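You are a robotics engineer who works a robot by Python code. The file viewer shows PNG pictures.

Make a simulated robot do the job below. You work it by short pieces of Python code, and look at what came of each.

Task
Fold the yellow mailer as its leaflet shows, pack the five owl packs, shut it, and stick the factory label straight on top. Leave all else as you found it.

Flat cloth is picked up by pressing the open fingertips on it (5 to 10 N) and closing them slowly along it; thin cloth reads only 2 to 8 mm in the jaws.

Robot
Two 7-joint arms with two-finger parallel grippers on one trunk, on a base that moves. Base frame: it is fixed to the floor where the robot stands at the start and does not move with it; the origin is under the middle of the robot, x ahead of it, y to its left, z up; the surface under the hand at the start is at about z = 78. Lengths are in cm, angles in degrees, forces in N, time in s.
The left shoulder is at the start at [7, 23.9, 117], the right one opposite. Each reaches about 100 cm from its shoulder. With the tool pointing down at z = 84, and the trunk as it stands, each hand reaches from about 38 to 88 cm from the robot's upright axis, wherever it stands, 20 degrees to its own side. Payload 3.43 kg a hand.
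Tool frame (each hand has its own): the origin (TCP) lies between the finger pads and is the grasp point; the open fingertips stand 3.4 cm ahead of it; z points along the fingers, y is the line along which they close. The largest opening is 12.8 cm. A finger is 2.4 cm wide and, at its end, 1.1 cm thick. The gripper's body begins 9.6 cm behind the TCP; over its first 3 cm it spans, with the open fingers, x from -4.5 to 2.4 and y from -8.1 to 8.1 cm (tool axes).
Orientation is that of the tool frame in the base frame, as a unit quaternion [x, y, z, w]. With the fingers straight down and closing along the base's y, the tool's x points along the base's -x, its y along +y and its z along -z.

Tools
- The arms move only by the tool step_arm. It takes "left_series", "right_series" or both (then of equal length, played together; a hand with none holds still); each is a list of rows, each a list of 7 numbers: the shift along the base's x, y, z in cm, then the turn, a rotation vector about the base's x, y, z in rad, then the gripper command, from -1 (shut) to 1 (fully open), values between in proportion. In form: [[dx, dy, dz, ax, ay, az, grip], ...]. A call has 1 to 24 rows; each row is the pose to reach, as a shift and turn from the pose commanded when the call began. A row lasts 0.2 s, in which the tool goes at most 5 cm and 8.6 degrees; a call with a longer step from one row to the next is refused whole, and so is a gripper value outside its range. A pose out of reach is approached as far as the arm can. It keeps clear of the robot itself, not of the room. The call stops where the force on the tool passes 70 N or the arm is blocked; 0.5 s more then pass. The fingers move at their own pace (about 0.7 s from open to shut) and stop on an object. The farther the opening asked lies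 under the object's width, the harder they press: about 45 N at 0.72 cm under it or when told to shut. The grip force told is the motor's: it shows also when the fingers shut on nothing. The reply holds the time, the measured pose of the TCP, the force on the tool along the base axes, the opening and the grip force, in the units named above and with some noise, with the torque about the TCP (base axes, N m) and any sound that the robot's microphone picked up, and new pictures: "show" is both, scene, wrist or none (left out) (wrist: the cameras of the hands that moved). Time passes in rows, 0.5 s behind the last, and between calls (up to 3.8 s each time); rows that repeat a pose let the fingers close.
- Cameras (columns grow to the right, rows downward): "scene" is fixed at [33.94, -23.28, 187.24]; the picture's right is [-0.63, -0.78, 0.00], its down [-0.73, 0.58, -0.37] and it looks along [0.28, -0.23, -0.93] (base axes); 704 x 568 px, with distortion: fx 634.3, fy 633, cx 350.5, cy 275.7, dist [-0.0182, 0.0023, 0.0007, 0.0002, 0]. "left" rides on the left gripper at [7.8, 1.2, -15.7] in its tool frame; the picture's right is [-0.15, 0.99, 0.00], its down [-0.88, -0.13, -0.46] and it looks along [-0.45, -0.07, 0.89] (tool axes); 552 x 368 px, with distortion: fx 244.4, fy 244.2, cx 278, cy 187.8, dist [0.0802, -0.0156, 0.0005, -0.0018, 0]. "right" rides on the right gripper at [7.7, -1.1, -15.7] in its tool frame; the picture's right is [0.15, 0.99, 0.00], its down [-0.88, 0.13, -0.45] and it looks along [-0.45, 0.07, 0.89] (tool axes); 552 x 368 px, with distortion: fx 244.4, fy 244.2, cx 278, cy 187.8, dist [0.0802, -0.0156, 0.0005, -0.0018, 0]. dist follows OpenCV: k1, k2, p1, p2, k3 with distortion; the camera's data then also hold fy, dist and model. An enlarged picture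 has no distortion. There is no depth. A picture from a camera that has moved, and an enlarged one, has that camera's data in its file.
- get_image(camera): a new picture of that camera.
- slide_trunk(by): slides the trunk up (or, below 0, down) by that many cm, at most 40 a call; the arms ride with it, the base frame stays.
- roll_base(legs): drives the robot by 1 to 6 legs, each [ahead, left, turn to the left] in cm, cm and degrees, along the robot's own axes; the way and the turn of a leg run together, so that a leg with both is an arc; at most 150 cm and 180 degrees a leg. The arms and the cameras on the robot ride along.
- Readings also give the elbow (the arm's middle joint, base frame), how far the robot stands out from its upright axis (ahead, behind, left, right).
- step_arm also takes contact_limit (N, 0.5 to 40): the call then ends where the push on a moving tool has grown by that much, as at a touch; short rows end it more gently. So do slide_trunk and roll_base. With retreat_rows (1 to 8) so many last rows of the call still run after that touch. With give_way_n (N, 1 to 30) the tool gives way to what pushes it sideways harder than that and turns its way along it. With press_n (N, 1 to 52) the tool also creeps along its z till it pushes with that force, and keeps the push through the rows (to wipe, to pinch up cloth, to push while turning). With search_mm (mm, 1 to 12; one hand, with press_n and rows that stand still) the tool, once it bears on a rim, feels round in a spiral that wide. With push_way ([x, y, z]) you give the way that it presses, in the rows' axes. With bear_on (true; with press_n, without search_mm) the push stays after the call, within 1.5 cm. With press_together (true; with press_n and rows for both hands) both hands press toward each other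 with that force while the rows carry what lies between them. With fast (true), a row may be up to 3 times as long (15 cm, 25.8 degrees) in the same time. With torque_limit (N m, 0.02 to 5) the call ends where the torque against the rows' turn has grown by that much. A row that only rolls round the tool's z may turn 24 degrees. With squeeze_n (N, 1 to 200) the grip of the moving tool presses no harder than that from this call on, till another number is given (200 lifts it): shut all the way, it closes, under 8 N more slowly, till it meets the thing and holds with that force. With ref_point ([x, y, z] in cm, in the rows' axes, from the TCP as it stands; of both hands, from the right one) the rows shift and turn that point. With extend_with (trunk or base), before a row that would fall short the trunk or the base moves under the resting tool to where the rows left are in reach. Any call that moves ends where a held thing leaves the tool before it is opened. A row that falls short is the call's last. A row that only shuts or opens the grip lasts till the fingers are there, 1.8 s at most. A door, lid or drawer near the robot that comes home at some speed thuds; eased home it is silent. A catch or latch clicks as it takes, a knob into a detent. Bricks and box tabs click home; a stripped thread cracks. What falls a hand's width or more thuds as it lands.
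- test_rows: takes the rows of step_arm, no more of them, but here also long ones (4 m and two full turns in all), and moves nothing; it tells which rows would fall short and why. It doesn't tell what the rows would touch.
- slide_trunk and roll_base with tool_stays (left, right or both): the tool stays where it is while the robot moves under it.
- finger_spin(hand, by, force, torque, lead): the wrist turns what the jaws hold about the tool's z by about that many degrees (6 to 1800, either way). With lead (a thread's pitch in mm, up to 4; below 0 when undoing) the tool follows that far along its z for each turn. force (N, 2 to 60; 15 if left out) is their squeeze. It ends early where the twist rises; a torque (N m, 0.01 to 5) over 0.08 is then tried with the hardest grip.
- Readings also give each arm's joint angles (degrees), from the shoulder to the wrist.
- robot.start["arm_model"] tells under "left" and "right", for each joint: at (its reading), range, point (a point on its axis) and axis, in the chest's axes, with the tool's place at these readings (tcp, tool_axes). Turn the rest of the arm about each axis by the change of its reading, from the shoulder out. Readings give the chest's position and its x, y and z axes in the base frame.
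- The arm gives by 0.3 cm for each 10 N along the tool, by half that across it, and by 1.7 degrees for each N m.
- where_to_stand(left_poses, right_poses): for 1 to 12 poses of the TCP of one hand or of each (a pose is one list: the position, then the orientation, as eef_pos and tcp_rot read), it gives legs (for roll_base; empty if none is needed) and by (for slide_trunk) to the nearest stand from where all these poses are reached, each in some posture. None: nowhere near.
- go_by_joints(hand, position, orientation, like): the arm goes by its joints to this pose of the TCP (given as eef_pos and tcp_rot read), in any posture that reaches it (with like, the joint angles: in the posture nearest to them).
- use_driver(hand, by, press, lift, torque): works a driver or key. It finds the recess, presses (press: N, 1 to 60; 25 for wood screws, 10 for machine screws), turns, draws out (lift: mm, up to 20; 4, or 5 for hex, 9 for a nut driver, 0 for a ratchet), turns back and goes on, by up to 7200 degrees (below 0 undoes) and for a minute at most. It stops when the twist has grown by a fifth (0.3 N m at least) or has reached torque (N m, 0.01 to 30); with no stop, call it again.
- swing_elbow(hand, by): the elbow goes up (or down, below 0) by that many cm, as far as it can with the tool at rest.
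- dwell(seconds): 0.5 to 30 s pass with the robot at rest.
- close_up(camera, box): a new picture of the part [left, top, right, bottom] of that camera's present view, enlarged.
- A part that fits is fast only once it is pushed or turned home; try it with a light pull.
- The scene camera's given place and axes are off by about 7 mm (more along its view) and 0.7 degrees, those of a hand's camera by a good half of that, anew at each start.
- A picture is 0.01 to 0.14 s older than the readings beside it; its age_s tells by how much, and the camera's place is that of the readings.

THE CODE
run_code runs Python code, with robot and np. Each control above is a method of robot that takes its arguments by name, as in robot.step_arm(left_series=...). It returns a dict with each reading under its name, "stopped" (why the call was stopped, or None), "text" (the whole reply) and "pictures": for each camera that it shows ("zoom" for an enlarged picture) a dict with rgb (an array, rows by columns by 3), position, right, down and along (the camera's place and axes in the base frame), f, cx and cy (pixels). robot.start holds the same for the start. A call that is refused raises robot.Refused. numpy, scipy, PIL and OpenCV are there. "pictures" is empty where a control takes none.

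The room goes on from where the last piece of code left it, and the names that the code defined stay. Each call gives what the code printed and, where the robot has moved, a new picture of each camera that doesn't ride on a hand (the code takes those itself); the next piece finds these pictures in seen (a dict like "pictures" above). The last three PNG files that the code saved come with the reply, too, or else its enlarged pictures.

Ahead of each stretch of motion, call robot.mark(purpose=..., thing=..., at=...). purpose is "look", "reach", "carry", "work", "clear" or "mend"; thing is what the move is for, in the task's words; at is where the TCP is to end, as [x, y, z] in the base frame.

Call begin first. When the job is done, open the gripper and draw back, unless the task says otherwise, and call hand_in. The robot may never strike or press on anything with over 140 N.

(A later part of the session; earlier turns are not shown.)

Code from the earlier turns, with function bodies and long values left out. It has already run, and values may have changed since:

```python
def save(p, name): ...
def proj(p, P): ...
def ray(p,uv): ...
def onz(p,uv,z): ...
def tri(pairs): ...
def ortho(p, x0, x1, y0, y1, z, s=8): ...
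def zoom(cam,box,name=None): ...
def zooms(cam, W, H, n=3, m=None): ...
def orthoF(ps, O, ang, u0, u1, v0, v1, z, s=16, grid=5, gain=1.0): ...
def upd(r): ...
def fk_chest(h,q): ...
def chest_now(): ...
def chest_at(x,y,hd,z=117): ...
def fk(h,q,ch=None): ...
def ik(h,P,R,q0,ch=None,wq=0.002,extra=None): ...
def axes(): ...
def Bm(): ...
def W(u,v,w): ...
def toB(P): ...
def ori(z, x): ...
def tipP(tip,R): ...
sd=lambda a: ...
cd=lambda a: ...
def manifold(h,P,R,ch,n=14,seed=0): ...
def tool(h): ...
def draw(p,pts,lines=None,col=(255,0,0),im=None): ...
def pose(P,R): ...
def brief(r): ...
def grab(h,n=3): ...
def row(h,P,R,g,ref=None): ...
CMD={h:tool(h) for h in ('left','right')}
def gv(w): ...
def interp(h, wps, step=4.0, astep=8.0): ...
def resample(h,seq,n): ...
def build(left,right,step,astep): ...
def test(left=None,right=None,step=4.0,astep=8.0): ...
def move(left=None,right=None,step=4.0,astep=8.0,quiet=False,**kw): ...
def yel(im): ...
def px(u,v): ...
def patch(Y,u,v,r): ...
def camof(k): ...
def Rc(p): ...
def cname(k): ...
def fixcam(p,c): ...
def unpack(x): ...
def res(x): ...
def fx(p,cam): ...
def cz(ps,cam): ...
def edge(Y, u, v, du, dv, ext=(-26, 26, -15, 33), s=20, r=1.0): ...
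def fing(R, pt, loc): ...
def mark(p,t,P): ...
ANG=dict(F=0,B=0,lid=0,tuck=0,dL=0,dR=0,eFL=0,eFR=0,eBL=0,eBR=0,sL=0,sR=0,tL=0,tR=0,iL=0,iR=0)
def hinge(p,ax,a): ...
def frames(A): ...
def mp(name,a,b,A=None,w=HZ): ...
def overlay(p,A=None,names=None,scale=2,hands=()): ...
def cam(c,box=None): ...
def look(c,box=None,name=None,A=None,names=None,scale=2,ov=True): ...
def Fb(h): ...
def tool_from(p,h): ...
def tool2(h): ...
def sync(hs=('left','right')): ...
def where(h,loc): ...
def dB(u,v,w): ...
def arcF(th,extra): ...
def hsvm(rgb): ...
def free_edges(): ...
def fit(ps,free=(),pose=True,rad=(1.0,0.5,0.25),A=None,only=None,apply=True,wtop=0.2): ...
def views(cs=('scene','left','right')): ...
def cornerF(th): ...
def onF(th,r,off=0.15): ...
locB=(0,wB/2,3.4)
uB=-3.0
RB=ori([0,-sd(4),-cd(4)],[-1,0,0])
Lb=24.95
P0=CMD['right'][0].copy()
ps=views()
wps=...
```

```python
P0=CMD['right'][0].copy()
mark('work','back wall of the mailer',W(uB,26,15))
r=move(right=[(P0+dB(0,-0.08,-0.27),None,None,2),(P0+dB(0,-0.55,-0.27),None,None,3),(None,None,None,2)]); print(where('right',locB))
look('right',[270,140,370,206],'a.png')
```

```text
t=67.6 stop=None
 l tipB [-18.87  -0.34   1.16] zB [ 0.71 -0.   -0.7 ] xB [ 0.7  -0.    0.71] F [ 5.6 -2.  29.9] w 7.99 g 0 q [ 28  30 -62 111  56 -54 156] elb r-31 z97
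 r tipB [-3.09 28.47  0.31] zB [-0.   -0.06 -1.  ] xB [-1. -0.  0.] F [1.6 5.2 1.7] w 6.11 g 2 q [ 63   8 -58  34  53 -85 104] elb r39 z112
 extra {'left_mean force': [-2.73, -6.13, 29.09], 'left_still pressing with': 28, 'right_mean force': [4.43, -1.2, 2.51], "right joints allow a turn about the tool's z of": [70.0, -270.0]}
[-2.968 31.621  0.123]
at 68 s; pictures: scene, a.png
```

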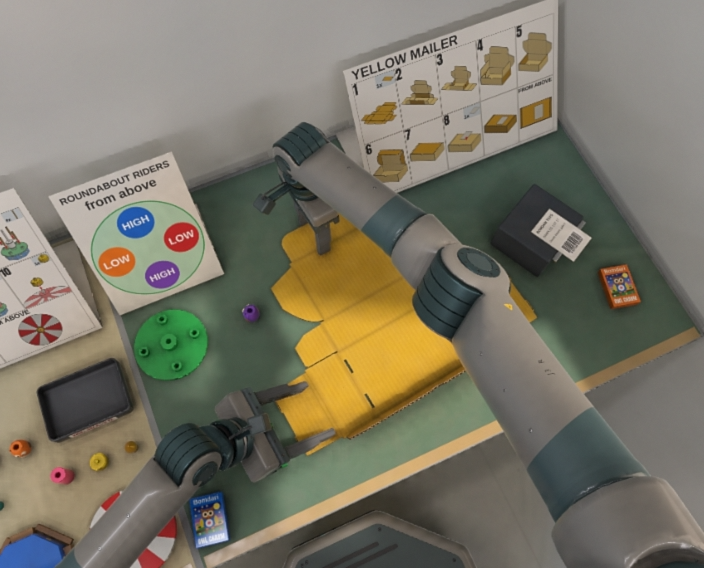

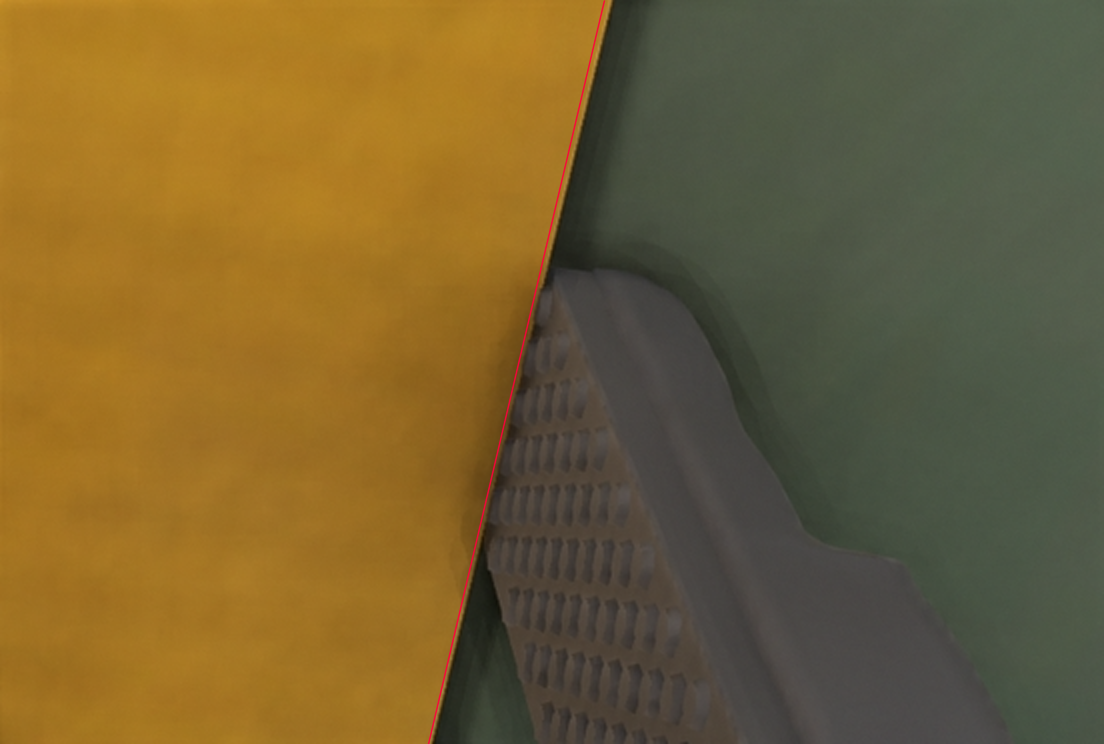

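```python
P0=CMD['right'][0].copy(); Lb=24.95
wps=[(P0+dB(0,-0.1,0),None,None,1)]+[(P0+dB(0,-0.12-min(z,4)*0.04-(Lb-np.sqrt(Lb**2-z*z))*1.04,z),None,None,1) for z in (0.12,0.3,0.55,0.9,1.5,2.3,3.3,4.4,5.6,6.9,8.2,9.6,11.0)]+[(None,None,None,2)]
r=move(right=wps); print(where('right',locB))
look('right',A=dict(ANG,B=26)); look('left',A=dict(ANG,B=26))
```

```text
t=71.2 stop=None
 l tipB [-19.01  -0.38   1.04] zB [ 0.71 -0.01 -0.71] xB [ 0.71 -0.01  0.71] F [ 5.8 -2.4 28.6] w 7.99 g 0 q [ 28  30 -62 110  56 -54 156] elb r-31 z97
 r tipB [-2.85 25.55 11.17] zB [-0.   -0.06 -1.  ] xB [-1.  0.  0.] F [2.6 7.3 1.9] w 6.10 g 3 q [  64   18  -56   62   57 -101  117] elb r47 z113
 extra {'left_mean force': [-3.03, -4.88, 27.41], 'left_still pressing with': 28, 'right_mean force': [5.49, -2.81, 2.3], "right joints allow a turn about the tool's z of": [60.0, -290.0]}
[-2.873 28.523 11.079]
at 71 s; pictures: scene, right_ov.png, left_ov.png
```

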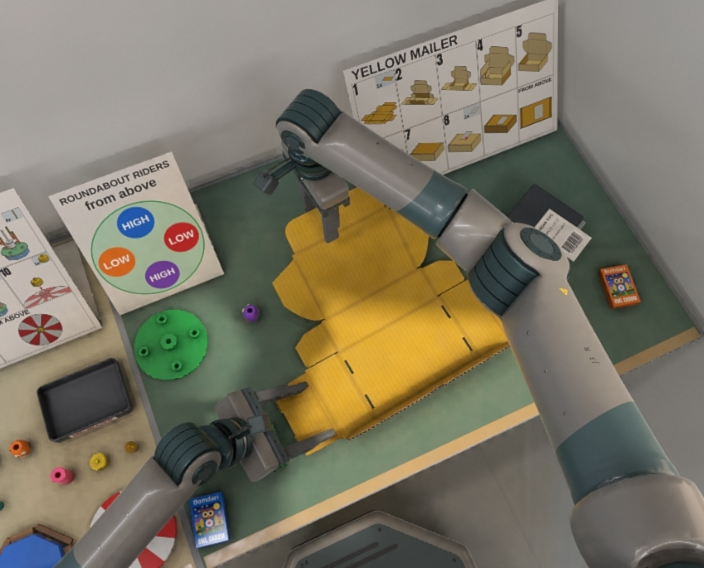

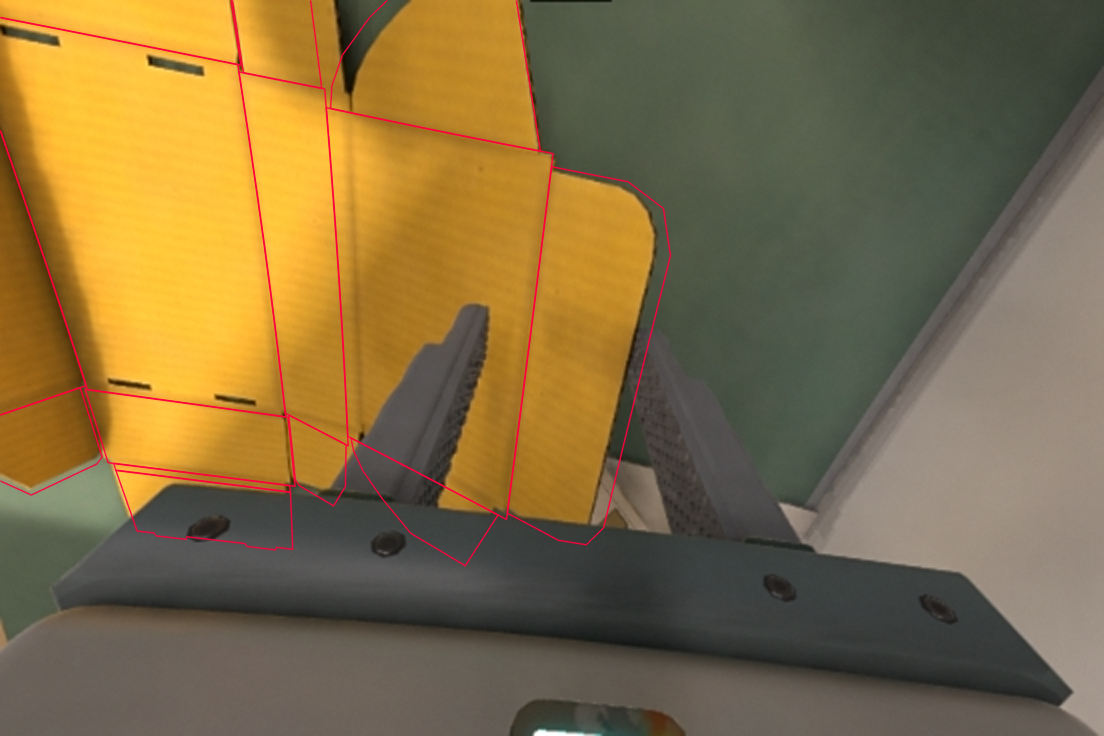

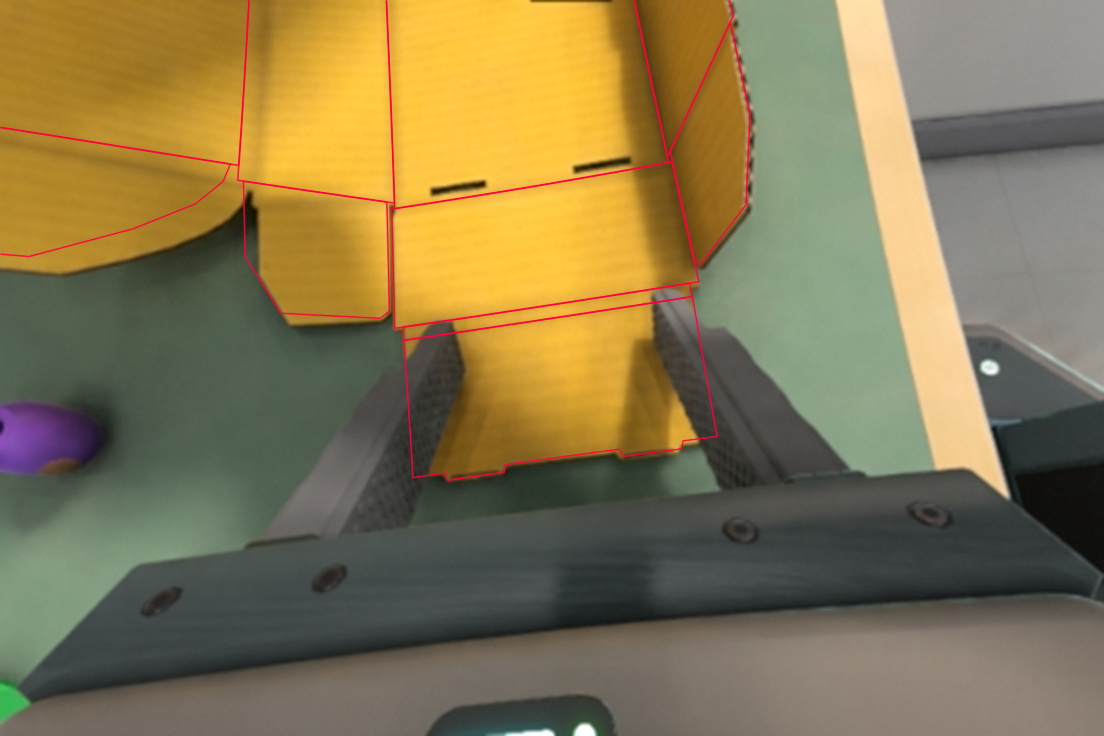

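```python
ps=views(); fit(ps,free=['B','lid','tuck'],A=dict(ANG,B=16,lid=13,tuck=2),rad=(0.8,0.5,0.3,0.2),only=['tuck','dL','dR','eBL','eBR','iL','iR','sL','sR'])
P0=CMD['right'][0].copy()
wps=[(P0+dB(0,1.1,-2.0),None,None,1),(P0+dB(0,2.2,-4.3),None,None,1),(P0+dB(0,3.0,-6.5),None,None,1),(P0+dB(0,3.3,-8.5),None,None,1),(P0+dB(0,3.2,-10.2),None,None,1)]
mark('mend','lid and back wall of the mailer',wps[-1][0])
if test(right=wps):
    r=move(right=wps); print(where('right',locB))
    ps=views(); fit(ps,free=['B','lid','tuck'],A=dict(ANG,B=ANG['B']*.5,lid=ANG['lid']*.5,tuck=0),rad=(0.8,0.5,0.3,0.2),only=['tuck','dL','dR','eBL','eBR','iL','iR','sL','sR'])
    print(mp('tuck',0,31.6))
    look('right'); look('left')
```

```text
fit shift [-0.13 -0.27 -0.66] {'B': np.float64(9.8), 'lid': np.float64(22.3), 'tuck': np.float64(-0.7)} n 173 med 0.021
test(5 rows): every row is in reach
t=72.8 stop=None
 l tipB [-18.89  -0.32   1.04] zB [ 0.71  0.   -0.71] xB [ 0.71 -0.    0.71] F [ 5.6 -1.6 27.9] w 7.99 g 0 q [ 28  30 -62 110  56 -54 155] elb r-31 z97
 r tipB [-3.18 28.81  0.91] zB [-0.   -0.07 -1.  ] xB [-1.   -0.01  0.  ] F [0.2 0.3 0. ] w 6.02 g 0 q [ 63   8 -57  33  53 -86 103] elb r39 z113
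 extra {'left_still pressing with': 28, "right joints allow a turn about the tool's z of": [70.0, -270.0]}
[-3.086 31.749  0.675]
fit shift [-0.01  0.01  0.03] {'B': np.float64(-0.3), 'lid': np.float64(1.8), 'tuck': np.float64(0.4)} n 168 med 0.022
[ 0.    31.592  0.632]
at 73 s; pictures: scene, right_ov.png, left_ov.png
```

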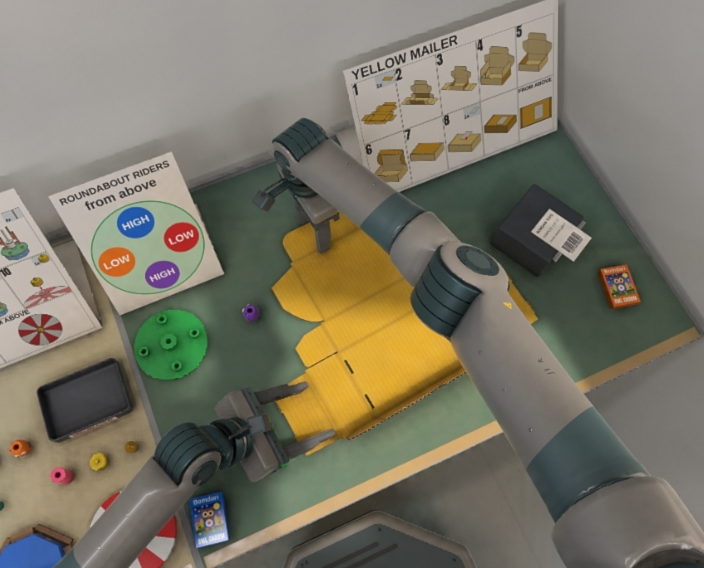

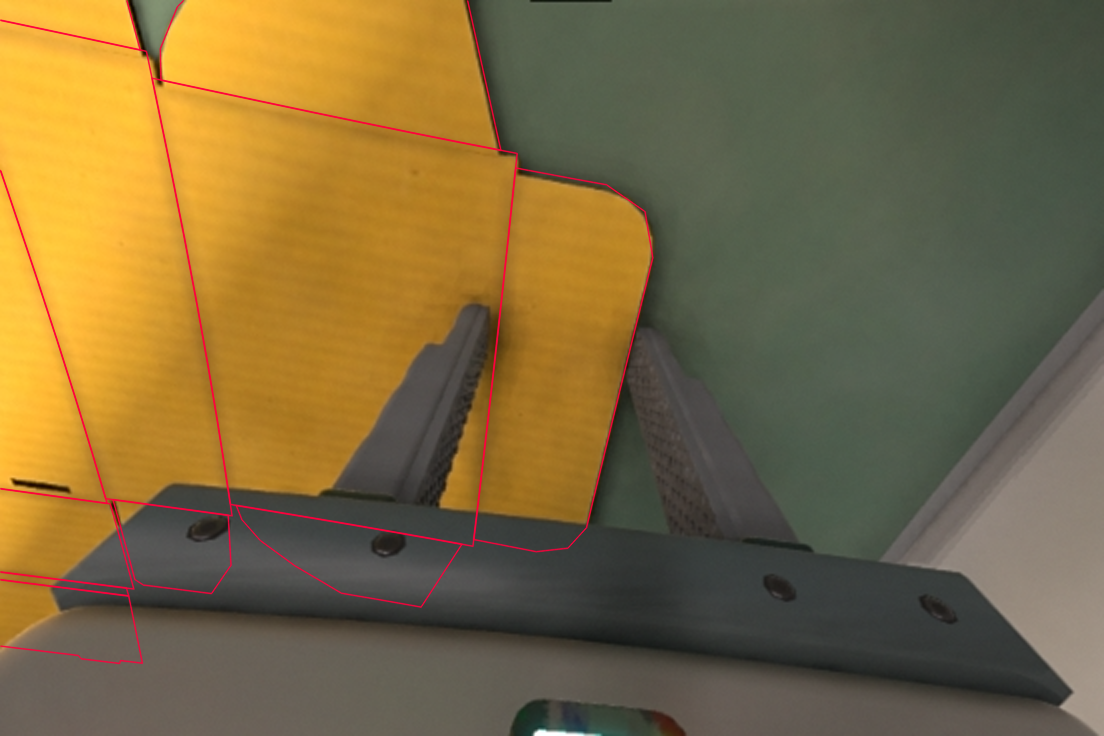

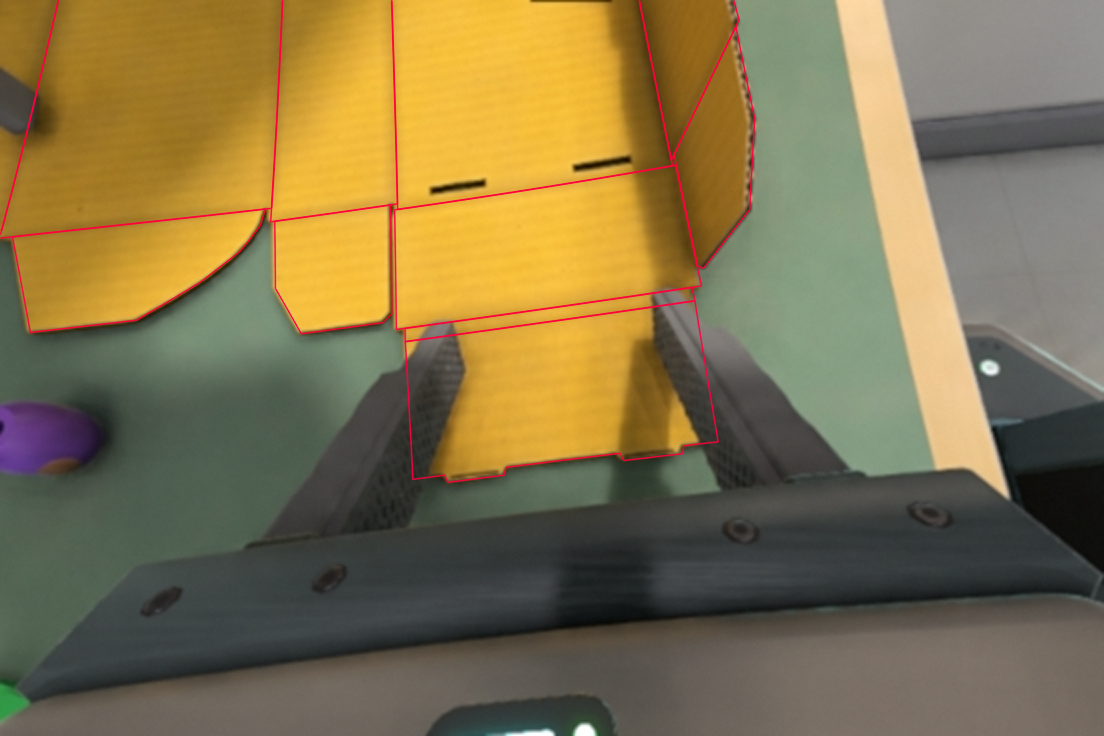

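```python
look('right',[215,120,365,220],'a.png'); look('left',[0,20,90,80],'b.png',ov=False); look('scene',[280,190,400,290],'c.png',scale=1)
```

```text
at 73 s; pictures: a.png, b.png, c.png
```

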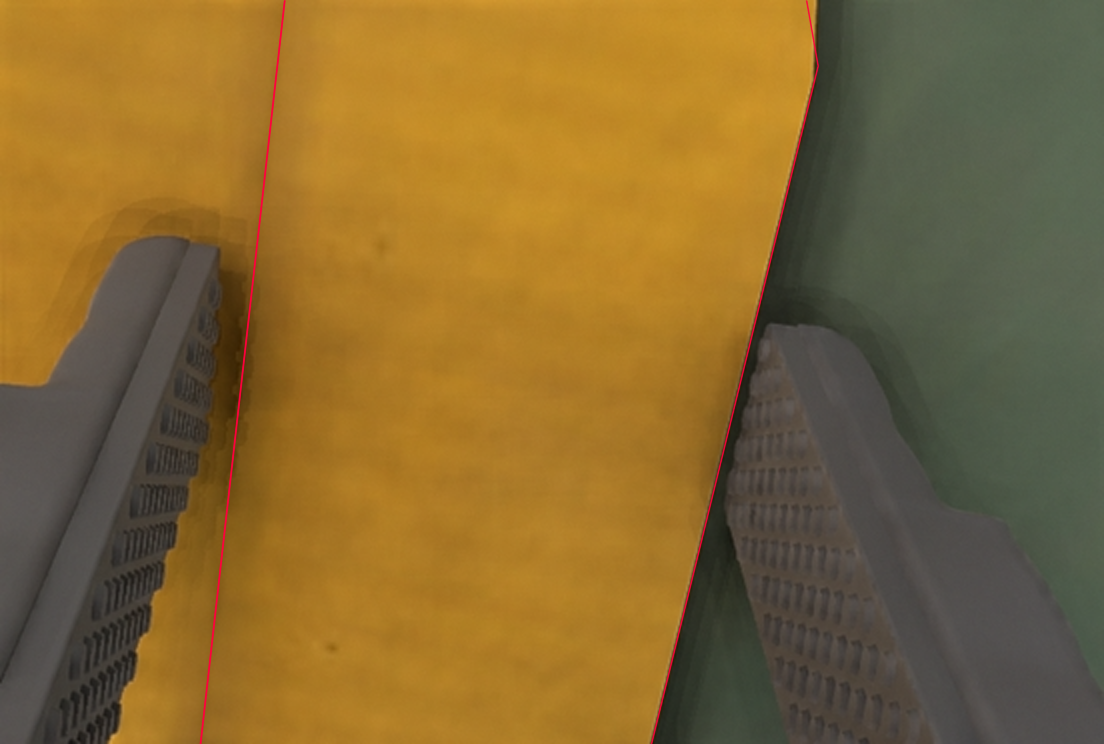

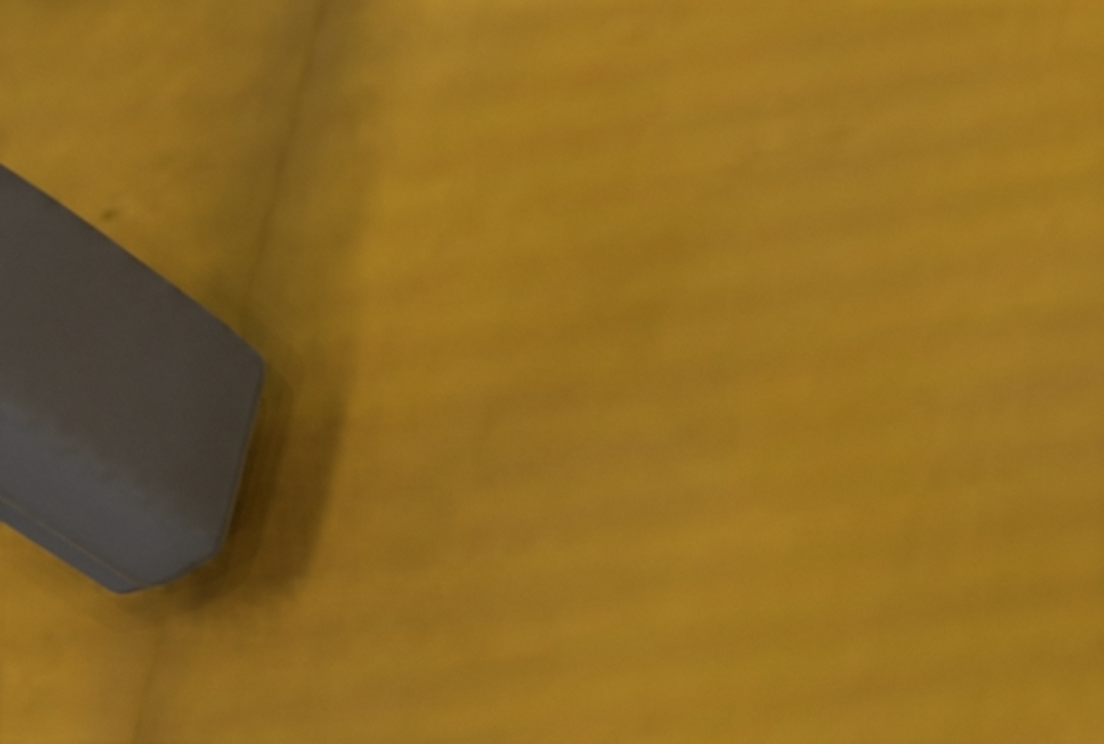

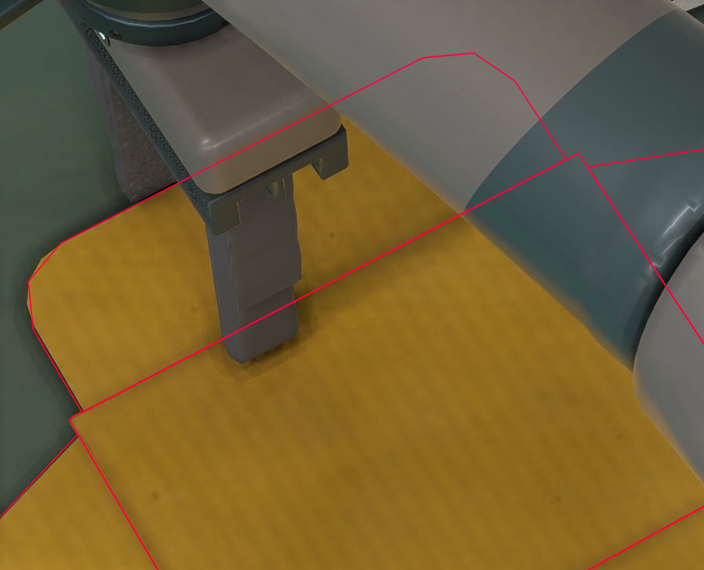

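```python
ANG.update(B=0,lid=1.6,tuck=0)
sync(['right'])
wB=12.4; locB=(0,wB/2,3.4)
def RBt(t): return ori([0,-sd(t),-cd(t)],[-1,0,0])
RB=RBt(7)
wps=[(fing(RB,(uB,32.0,0.6),locB),RB,gv(wB),4),(fing(RB,(uB,31.9,0.12),locB),RB,None,2),(fing(RB,(uB,31.3,0.12),locB),RB,None,3),(None,None,None,2)]
if test(right=wps):
    mark('work','back wall of the mailer',wps[-2][0])
    r=move(right=wps); print(where('right',locB))
    look('right',[310,140,410,206],'a.png')
```

```text
test(11 rows): every row is in reach
t=75.1 stop=None
 l tipB [-18.89  -0.32   1.04] zB [ 0.71  0.   -0.71] xB [ 0.71 -0.    0.71] F [ 5.4 -2.6 27.4] w 7.99 g 0 q [ 28  30 -62 111  56 -54 156] elb r-31 z97
 r tipB [-3.16 25.32  0.8 ] zB [ 0.   -0.12 -0.99] xB [-1.  0. -0.] F [1.4 6.6 0.8] w 12.50 g 3 q [ 60  13 -59  45  56 -91 110] elb r42 z111
 extra {'left_mean force': [-3.88, -5.01, 27.84], 'left_still pressing with': 28, 'right_mean force': [5.46, -1.08, 0.04], "right joints allow a turn about the tool's z of": [70.0, -280.0]}
[-3.02  31.56   0.167]
at 75 s; pictures: scene, a.png
```

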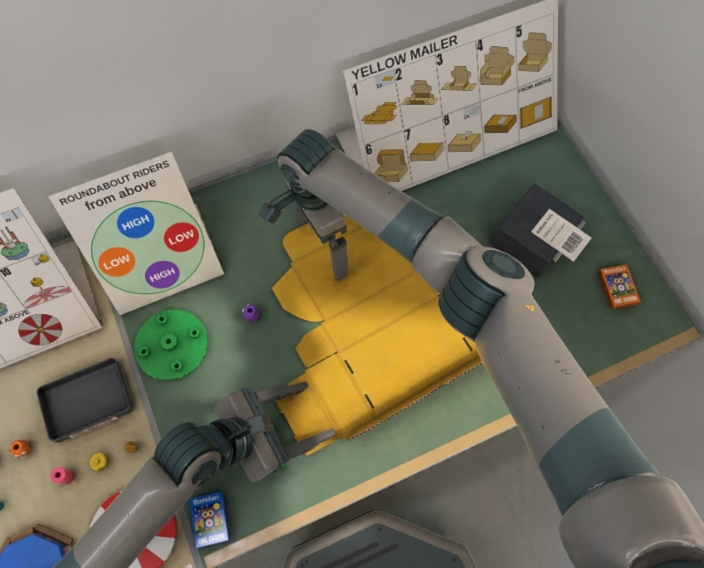

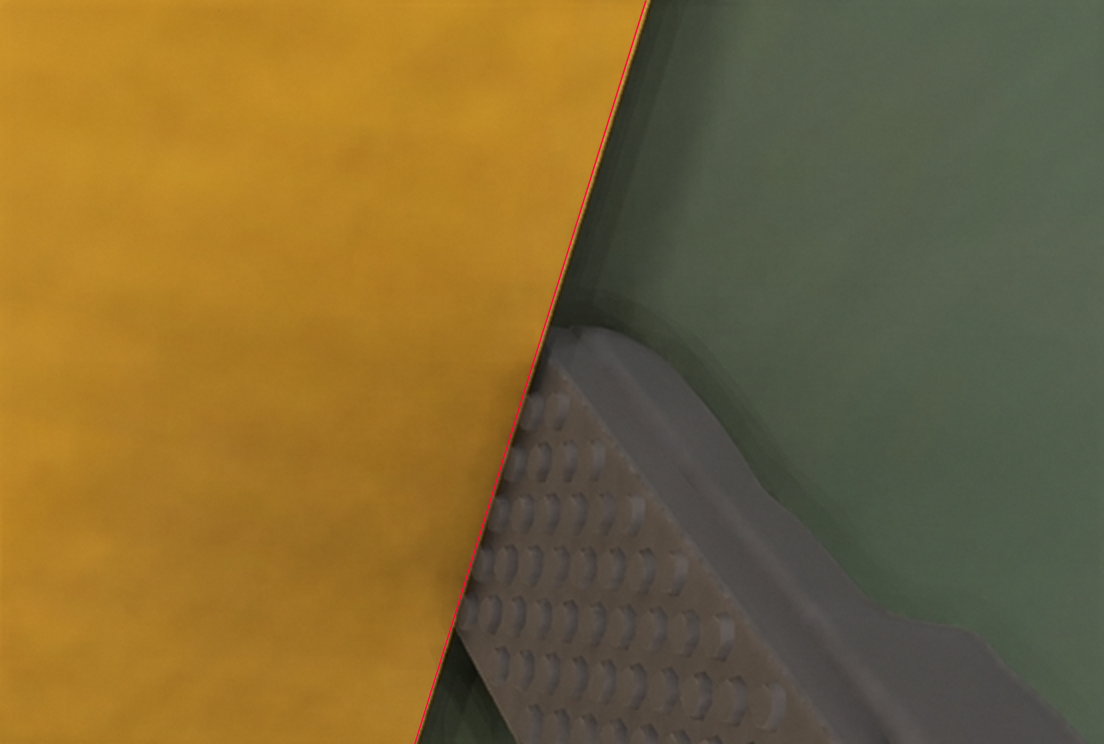

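```python
def wpB(th,rad,d,tilt,u=None):
    R=RBt(tilt); c=np.array([uB if u is None else u,6.65+rad*cd(th),0.13+rad*sd(th)])+d*np.array([0,-sd(tilt),-cd(tilt)])
    return (fing(R,c,locB),R,None,1)
wps=[wpB(t,24.65-min(t,15)*0.008,0.4+max(0,t-25)*0.02,7+np.clip(t-15,0,30)*0.27) for t in (1.3,2.1,3.3,5,7.5,10.5,14,18,22,27,32,38,44,50)]+[(None,None,None,2)]
if test(right=wps):
    mark('work','back wall of the mailer',wps[-2][0])
    r=move(right=wps); print(where('right',locB))
    ps=views(); fit(ps,free=['B','lid','tuck'],A=dict(ANG,B=35,lid=21,tuck=0),rad=(1.5,0.8,0.5,0.3),only=['tuck','dL','dR','eBL','eBR','iL','iR','sL','sR'])
    look('right'); look('left')
```

```text
test(16 rows): every row is in reach
t=79.3 stop=None
 l tipB [-18.9   -0.33   1.03] zB [ 0.71 -0.   -0.71] xB [ 0.71 -0.    0.71] F [ 4.1 -1.7 27.5] w 7.99 g 0 q [ 29  30 -62 111  56 -55 156] elb r-31 z97
 r tipB [-3.26 16.13 19.58] zB [ 0.   -0.26 -0.97] xB [-1.  0. -0.] F [0.  1.  0.2] w 12.47 g 1 q [  77   28  -77   77   88 -106  133] elb r53 z122
 extra {'left_mean force': [-2.42, -4.14, 27.43], 'left_still pressing with': 28, 'right_mean force': [0.82, 0.13, -0.33], "right joints allow a turn about the tool's z of": [40.0, -300.0]}
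[-2.992 22.224 18.067]
fit shift [ 0.03 -0.1  -0.28] {'B': np.float64(24.1), 'lid': np.float64(33.6), 'tuck': np.float64(0.1)} n 283 med 0.052
at 79 s; pictures: scene, right_ov.png, left_ov.png
```

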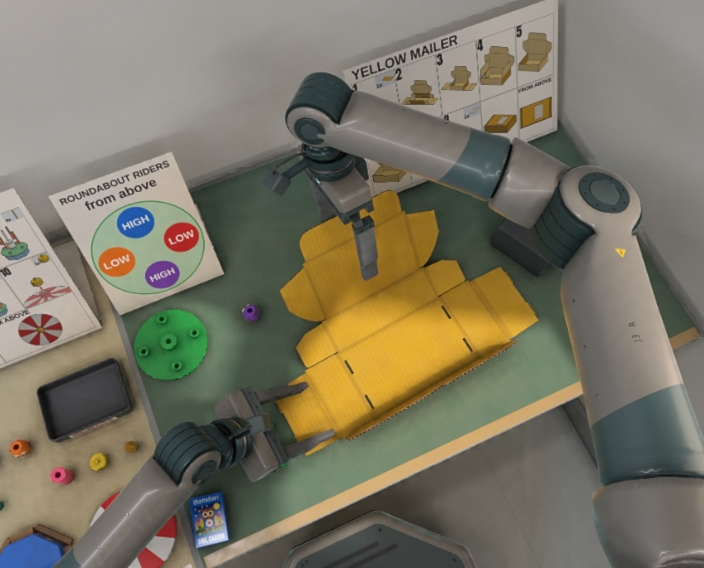

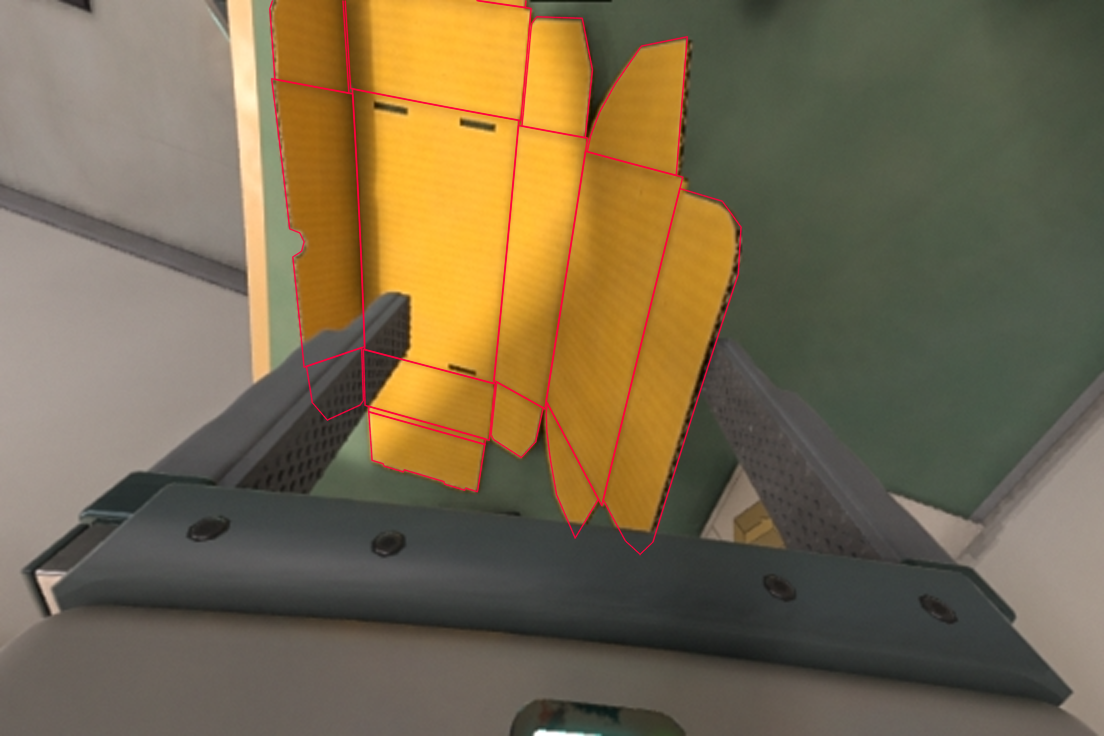

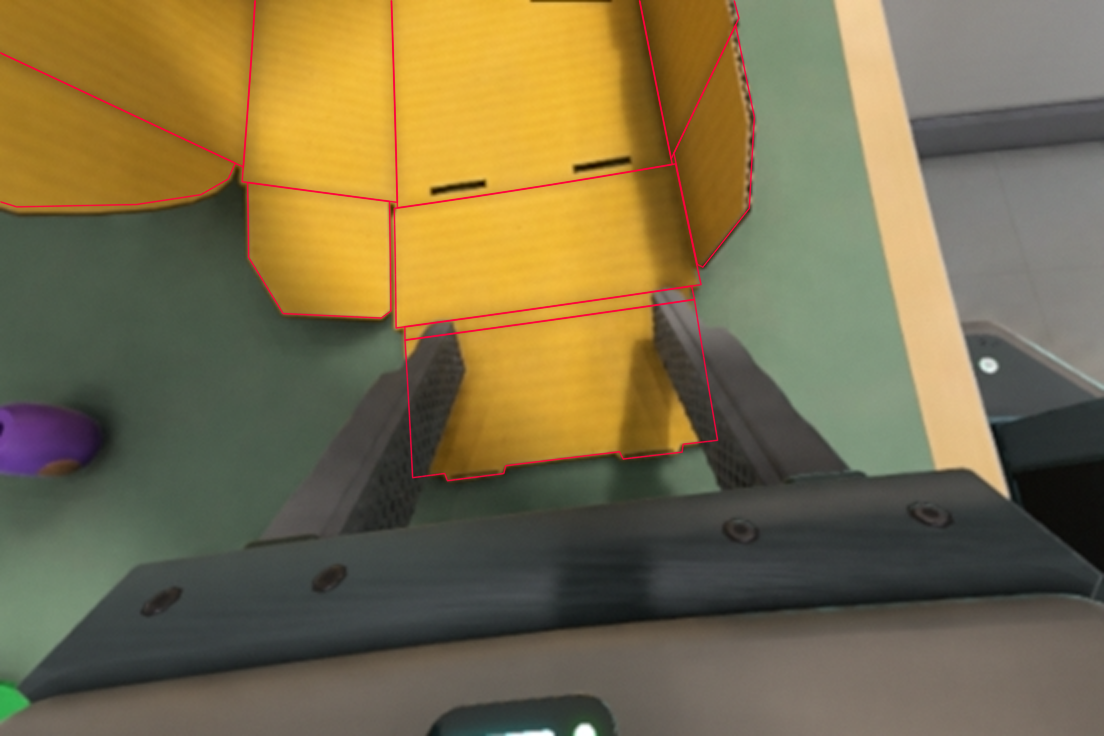

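```python
def lidpt(B,l,r,off=0,u=None):
    a=B+l
    return np.array([uB if u is None else u,6.65+6.3*cd(B)+r*cd(a)+off*sd(a),0.13+6.3*sd(B)+r*sd(a)-off*cd(a)])
for B,l,t in ((24,33,33),(32,33,25),(38,33,19)):
    for r_ in (7.5,10):
        R=RBt(t); print(B,l,t,r_); test(right=[(fing(R,lidpt(B,l,r_,0.15),locB),R,None)])
for B,l in ((90,0),(120,0),(138,0),(138,-15)):
    R=RBt(90-B-l); print(B,l); test(right=[(fing(R,lidpt(B,l,8),(0,0,3.4)),R,None)])
```

```text
24 33 33 7.5
test(3 rows): every row is in reach
24 33 33 10
test(3 rows): every row is in reach
32 33 25 7.5
test(3 rows): every row is in reach
32 33 25 10
test(2 rows): every row is in reach
38 33 19 7.5
test(3 rows): every row is in reach
38 33 19 10
test(3 rows): every row is in reach
90 0
test(3 rows): every row is in reach
120 0
test(6 rows): every row is in reach
138 0
test(8 rows): right hand would fall short: row 7, 8 (row 7: joint 4 at its end (1 is at the shoulder); short by 1.4 cm and 3.0 degrees; the last pose is in reach with the trunk moved by 5.0 cm; with extend_with the robot looks for a place from which the rows are in reach)
138 -15
test(7 rows): right hand would fall short: row 7 (row 7: joint 4 at its end (1 is at the shoulder); short by 1.2 cm and 2.0 degrees; the last pose is in reach with the trunk moved by 5.0 cm; with extend_with the robot looks for a place from which the rows are in reach)
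at 79 s; pictures: scene
```

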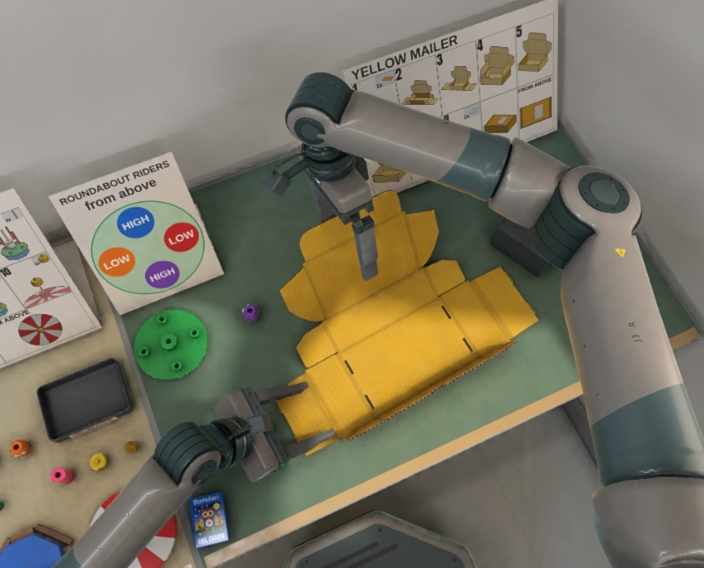

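```python
B_,l_=24.5,33.3
wps=[]
for d,t,w in ((1.2,21,12.4),(2.4,27,11),(4,32,8.5),(6,32.2,6),(8,32.2,3.6),(10,32.2,1.6)):
    R=RBt(t); e=lidpt(B_,l_,18.65,0.1); tip=e+d*np.array([0,-sd(t),-cd(t)])
    wps.append((fing(R,tip,(0,w/2,3.4)),R,gv(w),1))
R=RBt(32.2); wps.append((fing(R,lidpt(B_,l_,8.65),(0,0,3.4)),R,-1,2)); wps.append((None,None,None,2))
if test(right=wps):
    mark('reach','lid of the mailer',wps[-2][0])
    r=move(right=wps,squeeze_n=10)
    ps=views(); fit(ps,free=['B','lid','tuck'],rad=(1.0,0.6,0.3),only=['tuck','dL','dR','eBL','eBR','iL','iR','sL','sR'])
    look('right'); look('left')
```

```text
test(10 rows): every row is in reach
t=82.1 stop=None
 l tipB [-18.93  -0.33   1.04] zB [ 0.71  0.   -0.71] xB [0.71 0.   0.71] F [ 4.8 -2.2 27.3] w 7.99 g 0 q [ 28  30 -62 110  56 -54 155] elb r-31 z97
 r tipB [-3.2  17.11 10.02] zB [ 0.   -0.54 -0.84] xB [-1.  0. -0.] F [ 1.2  1.2 -0.1] w 8.75 g 0 q [  76   12  -93   37   97 -106  111] elb r41 z120
 extra {'left_mean force': [-3.03, -4.53, 27.57], 'left_still pressing with': 28, 'right_mean force': [0.92, -0.43, -0.36], "right joints allow a turn about the tool's z of": [60.0, -280.0]}
fit shift [-0.05 -0.02 -0.03] {'B': np.float64(16.7), 'lid': np.float64(35.0), 'tuck': np.float64(-32.1)} n 131 med 0.028
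at 86 s; pictures: scene, right_ov.png, left_ov.png
```

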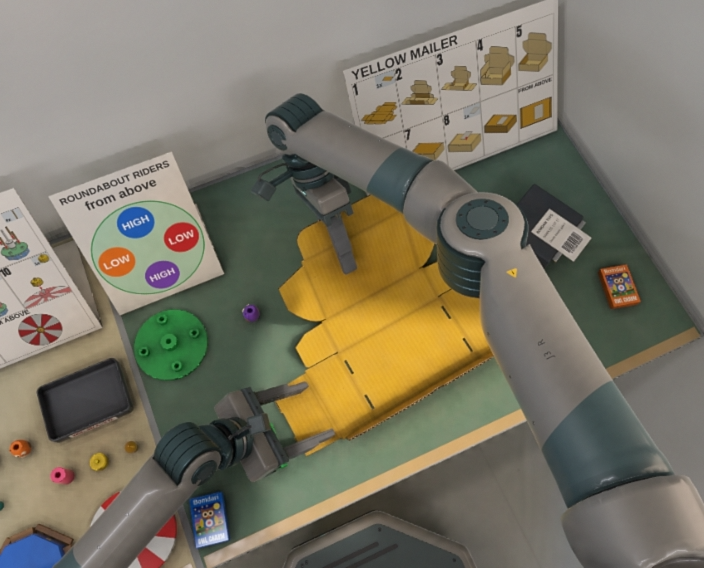

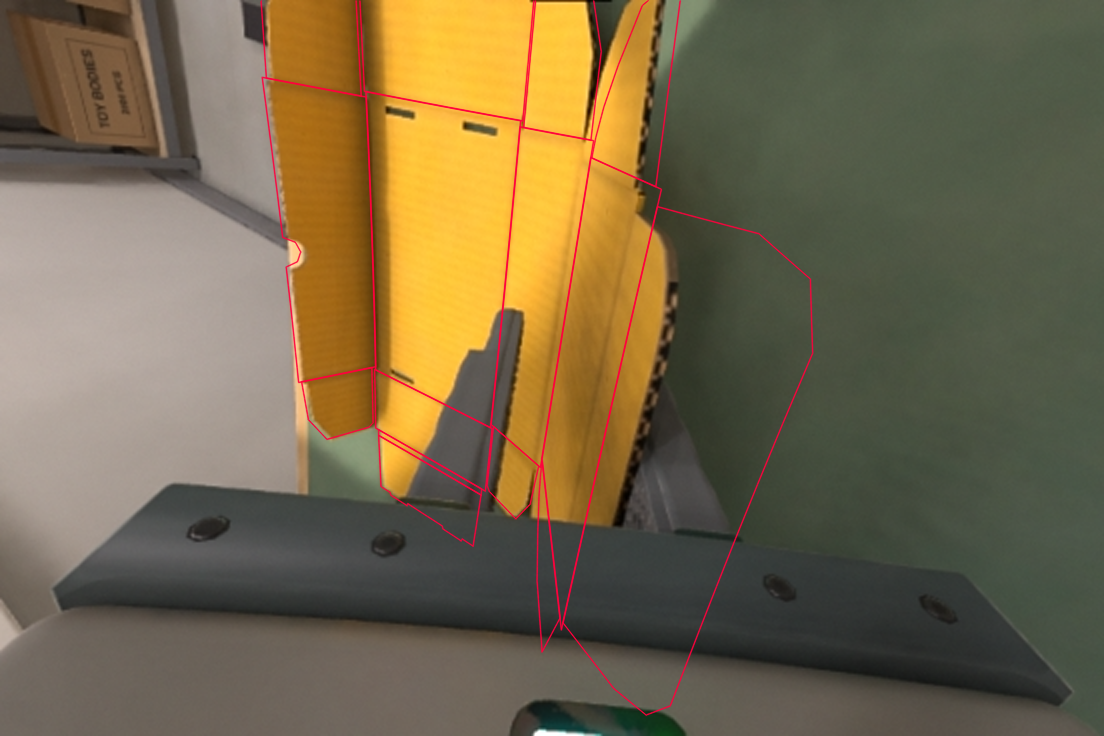

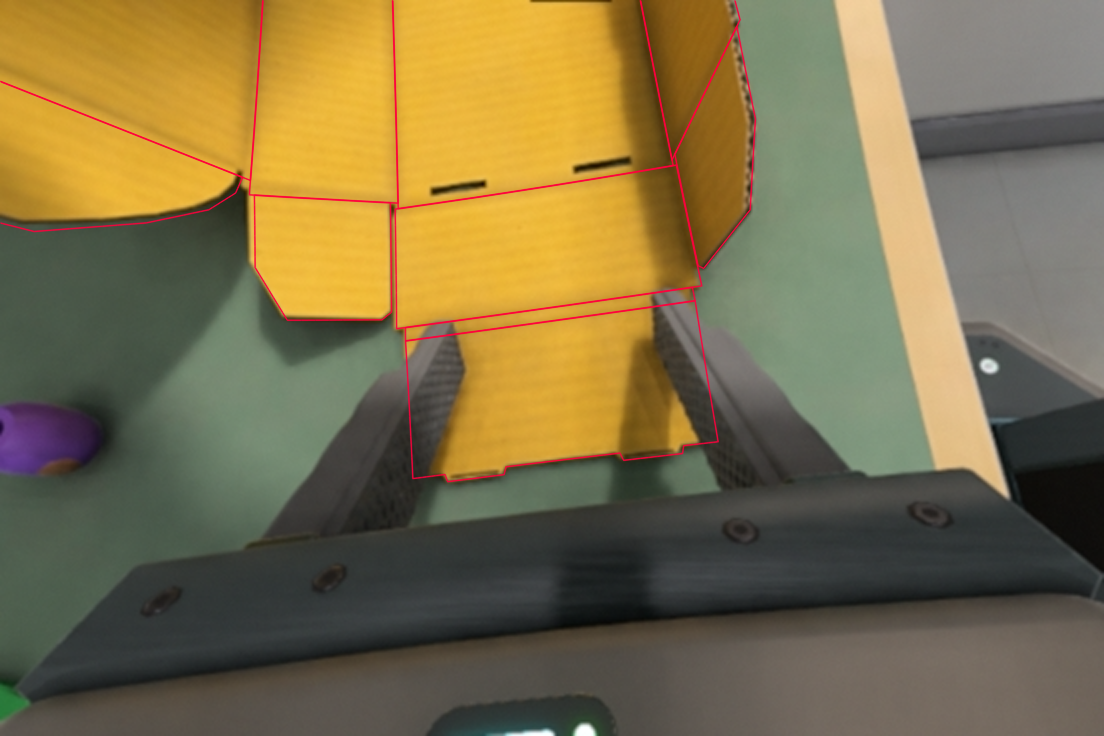

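```python
ANG.update(B=24.5,lid=33.3,tuck=0)
look('right'); look('left')
```

```text
at 88 s; pictures: right_ov.png, left_ov.png
```

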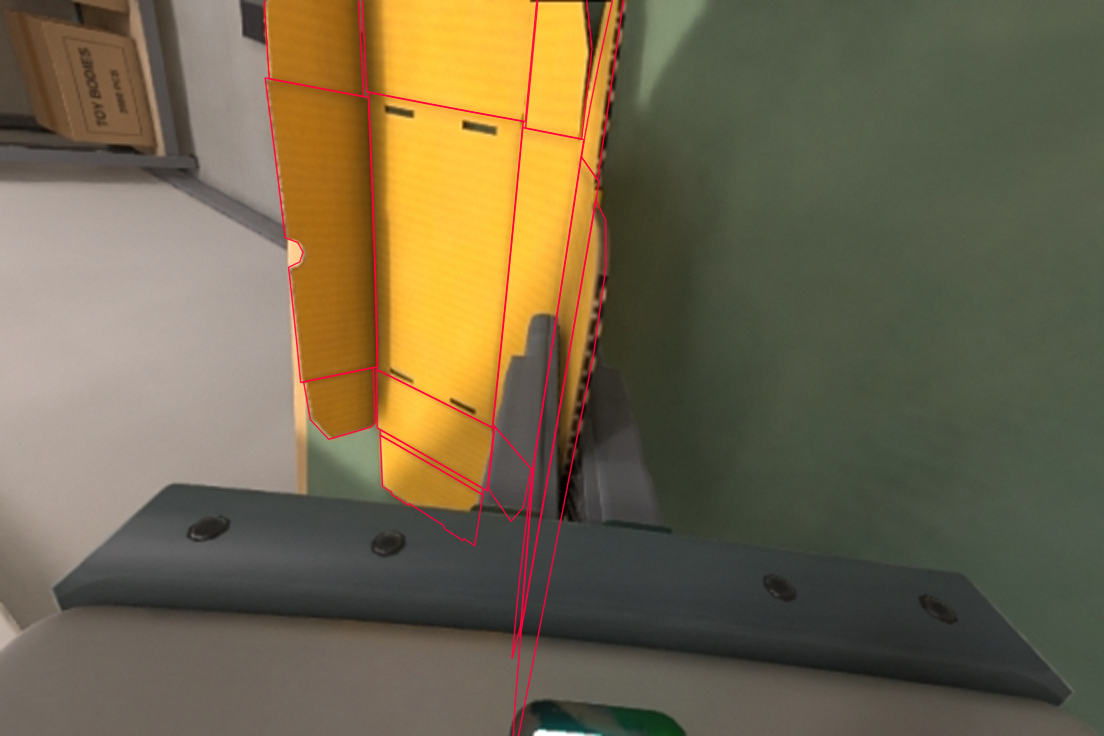

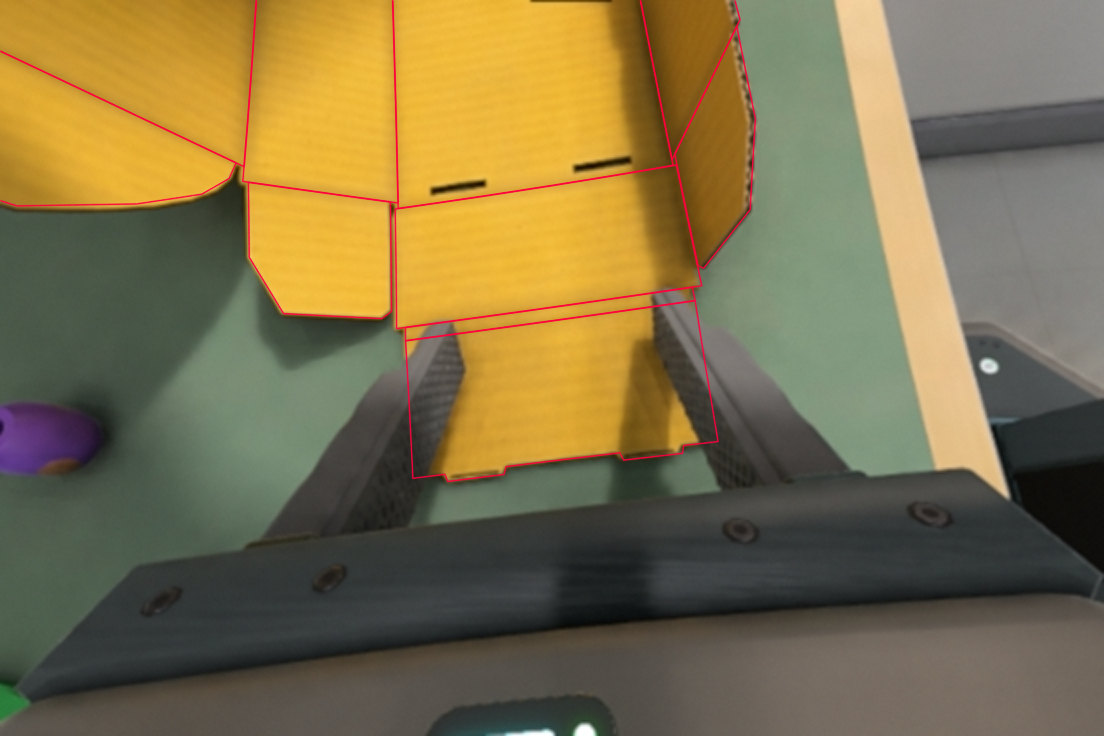

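```python
def wpL(B,l,r_=8.65,u=None):
    R=RBt(90-B-l); return (fing(R,lidpt(B,l,r_,u=u),(0,0,3.4)),R,-1,1)
path=[(30,31),(38,27),(47,22),(57,16),(68,10),(80,4),(91,0),(101,-3),(111,-6),(120,-9)]
wps=[wpL(*p) for p in path]+[(None,None,None,2)]
if test(right=wps):
    mark('work','back wall of the mailer',wps[-2][0])
    r=move(right=[(None,None,-1,1)],squeeze_n=18)
    r=move(right=wps)
    A=dict(ANG,B=120,lid=-9)
    look('scene',[240,180,560,480],A=A,scale=1); look('left',A=A)
    for p in ((136,-14),(136,-25),(133,-10),(130,-10)): print(p); test(right=[wpL(*p)])
```

```text
test(12 rows): every row is in reach
t=88.3 stop=None
 l tipB [-18.89  -0.32   1.04] zB [ 0.71  0.   -0.71] xB [0.71 0.   0.71] F [ 5.3 -2.5 27.7] w 7.99 g 0 q [ 28  30 -62 110  56 -54 155] elb r-31 z97
 r tipB [-3.18 17.15 10.02] zB [ 0.   -0.54 -0.84] xB [-1. -0. -0.] F [-1.1  2.3  1.1] w 0.30 g 19 q [  76   12  -92   37   97 -106  110] elb r41 z120
 extra {'left_mean force': [-3.0, -4.28, 27.39], 'left_still pressing with': 28, 'right_mean force': [1.62, -0.49, 0.35], "right joints allow a turn about the tool's z of": [60.0, -280.0]}
t=91.0 stop=None
 l tipB [-18.89  -0.32   1.03] zB [ 0.71  0.   -0.71] xB [0.71 0.   0.71] F [ 3.  -1.  27.5] w 7.99 g 0 q [ 29  30 -62 110  56 -54 155] elb r-31 z97
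 r tipB [-3.18  0.76 14.02] zB [-0.    0.38 -0.92] xB [-1.  0.  0.] F [-1.5  4.1  3. ] w 0.29 g 20 q [ 67  52 -90 139  45 -86 173] elb r67 z119
 extra {'left_mean force': [-1.26, -3.11, 27.52], 'left_still pressing with': 28, 'right_mean force': [3.3, 0.64, 5.52], "right joints allow a turn about the tool's z of": [30.0, -360.0]}
(136, -14)
test(2 rows): right hand would fall short: row 2 (row 2: joint 4, 7 at its end (1 is at the shoulder); short by 1.5 cm and 4.0 degrees; the last pose is in reach with the trunk moved by 5.0 cm; with extend_with the robot looks for a place from which the rows are in reach)
(136, -25)
test(1 rows): every row is in reach
(133, -10)
test(2 rows): right hand would fall short: row 2 (row 2: joint 4, 7 at its end (1 is at the shoulder); short by 1.6 cm and 5.0 degrees; the last pose is in reach with the trunk moved by 5.0 cm; with extend_with the robot looks for a place from which the rows are in reach)
(130, -10)
test(2 rows): right hand would fall short: row 2 (row 2: joint 4, 7 at its end (1 is at the shoulder); short by 0.7 cm and 2.0 degrees; the last pose is in reach with the trunk moved by 5.0 cm; with extend_with the robot looks for a place from which the rows are in reach)
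at 91 s; pictures: scene, scene_ov.png, left_ov.png
```

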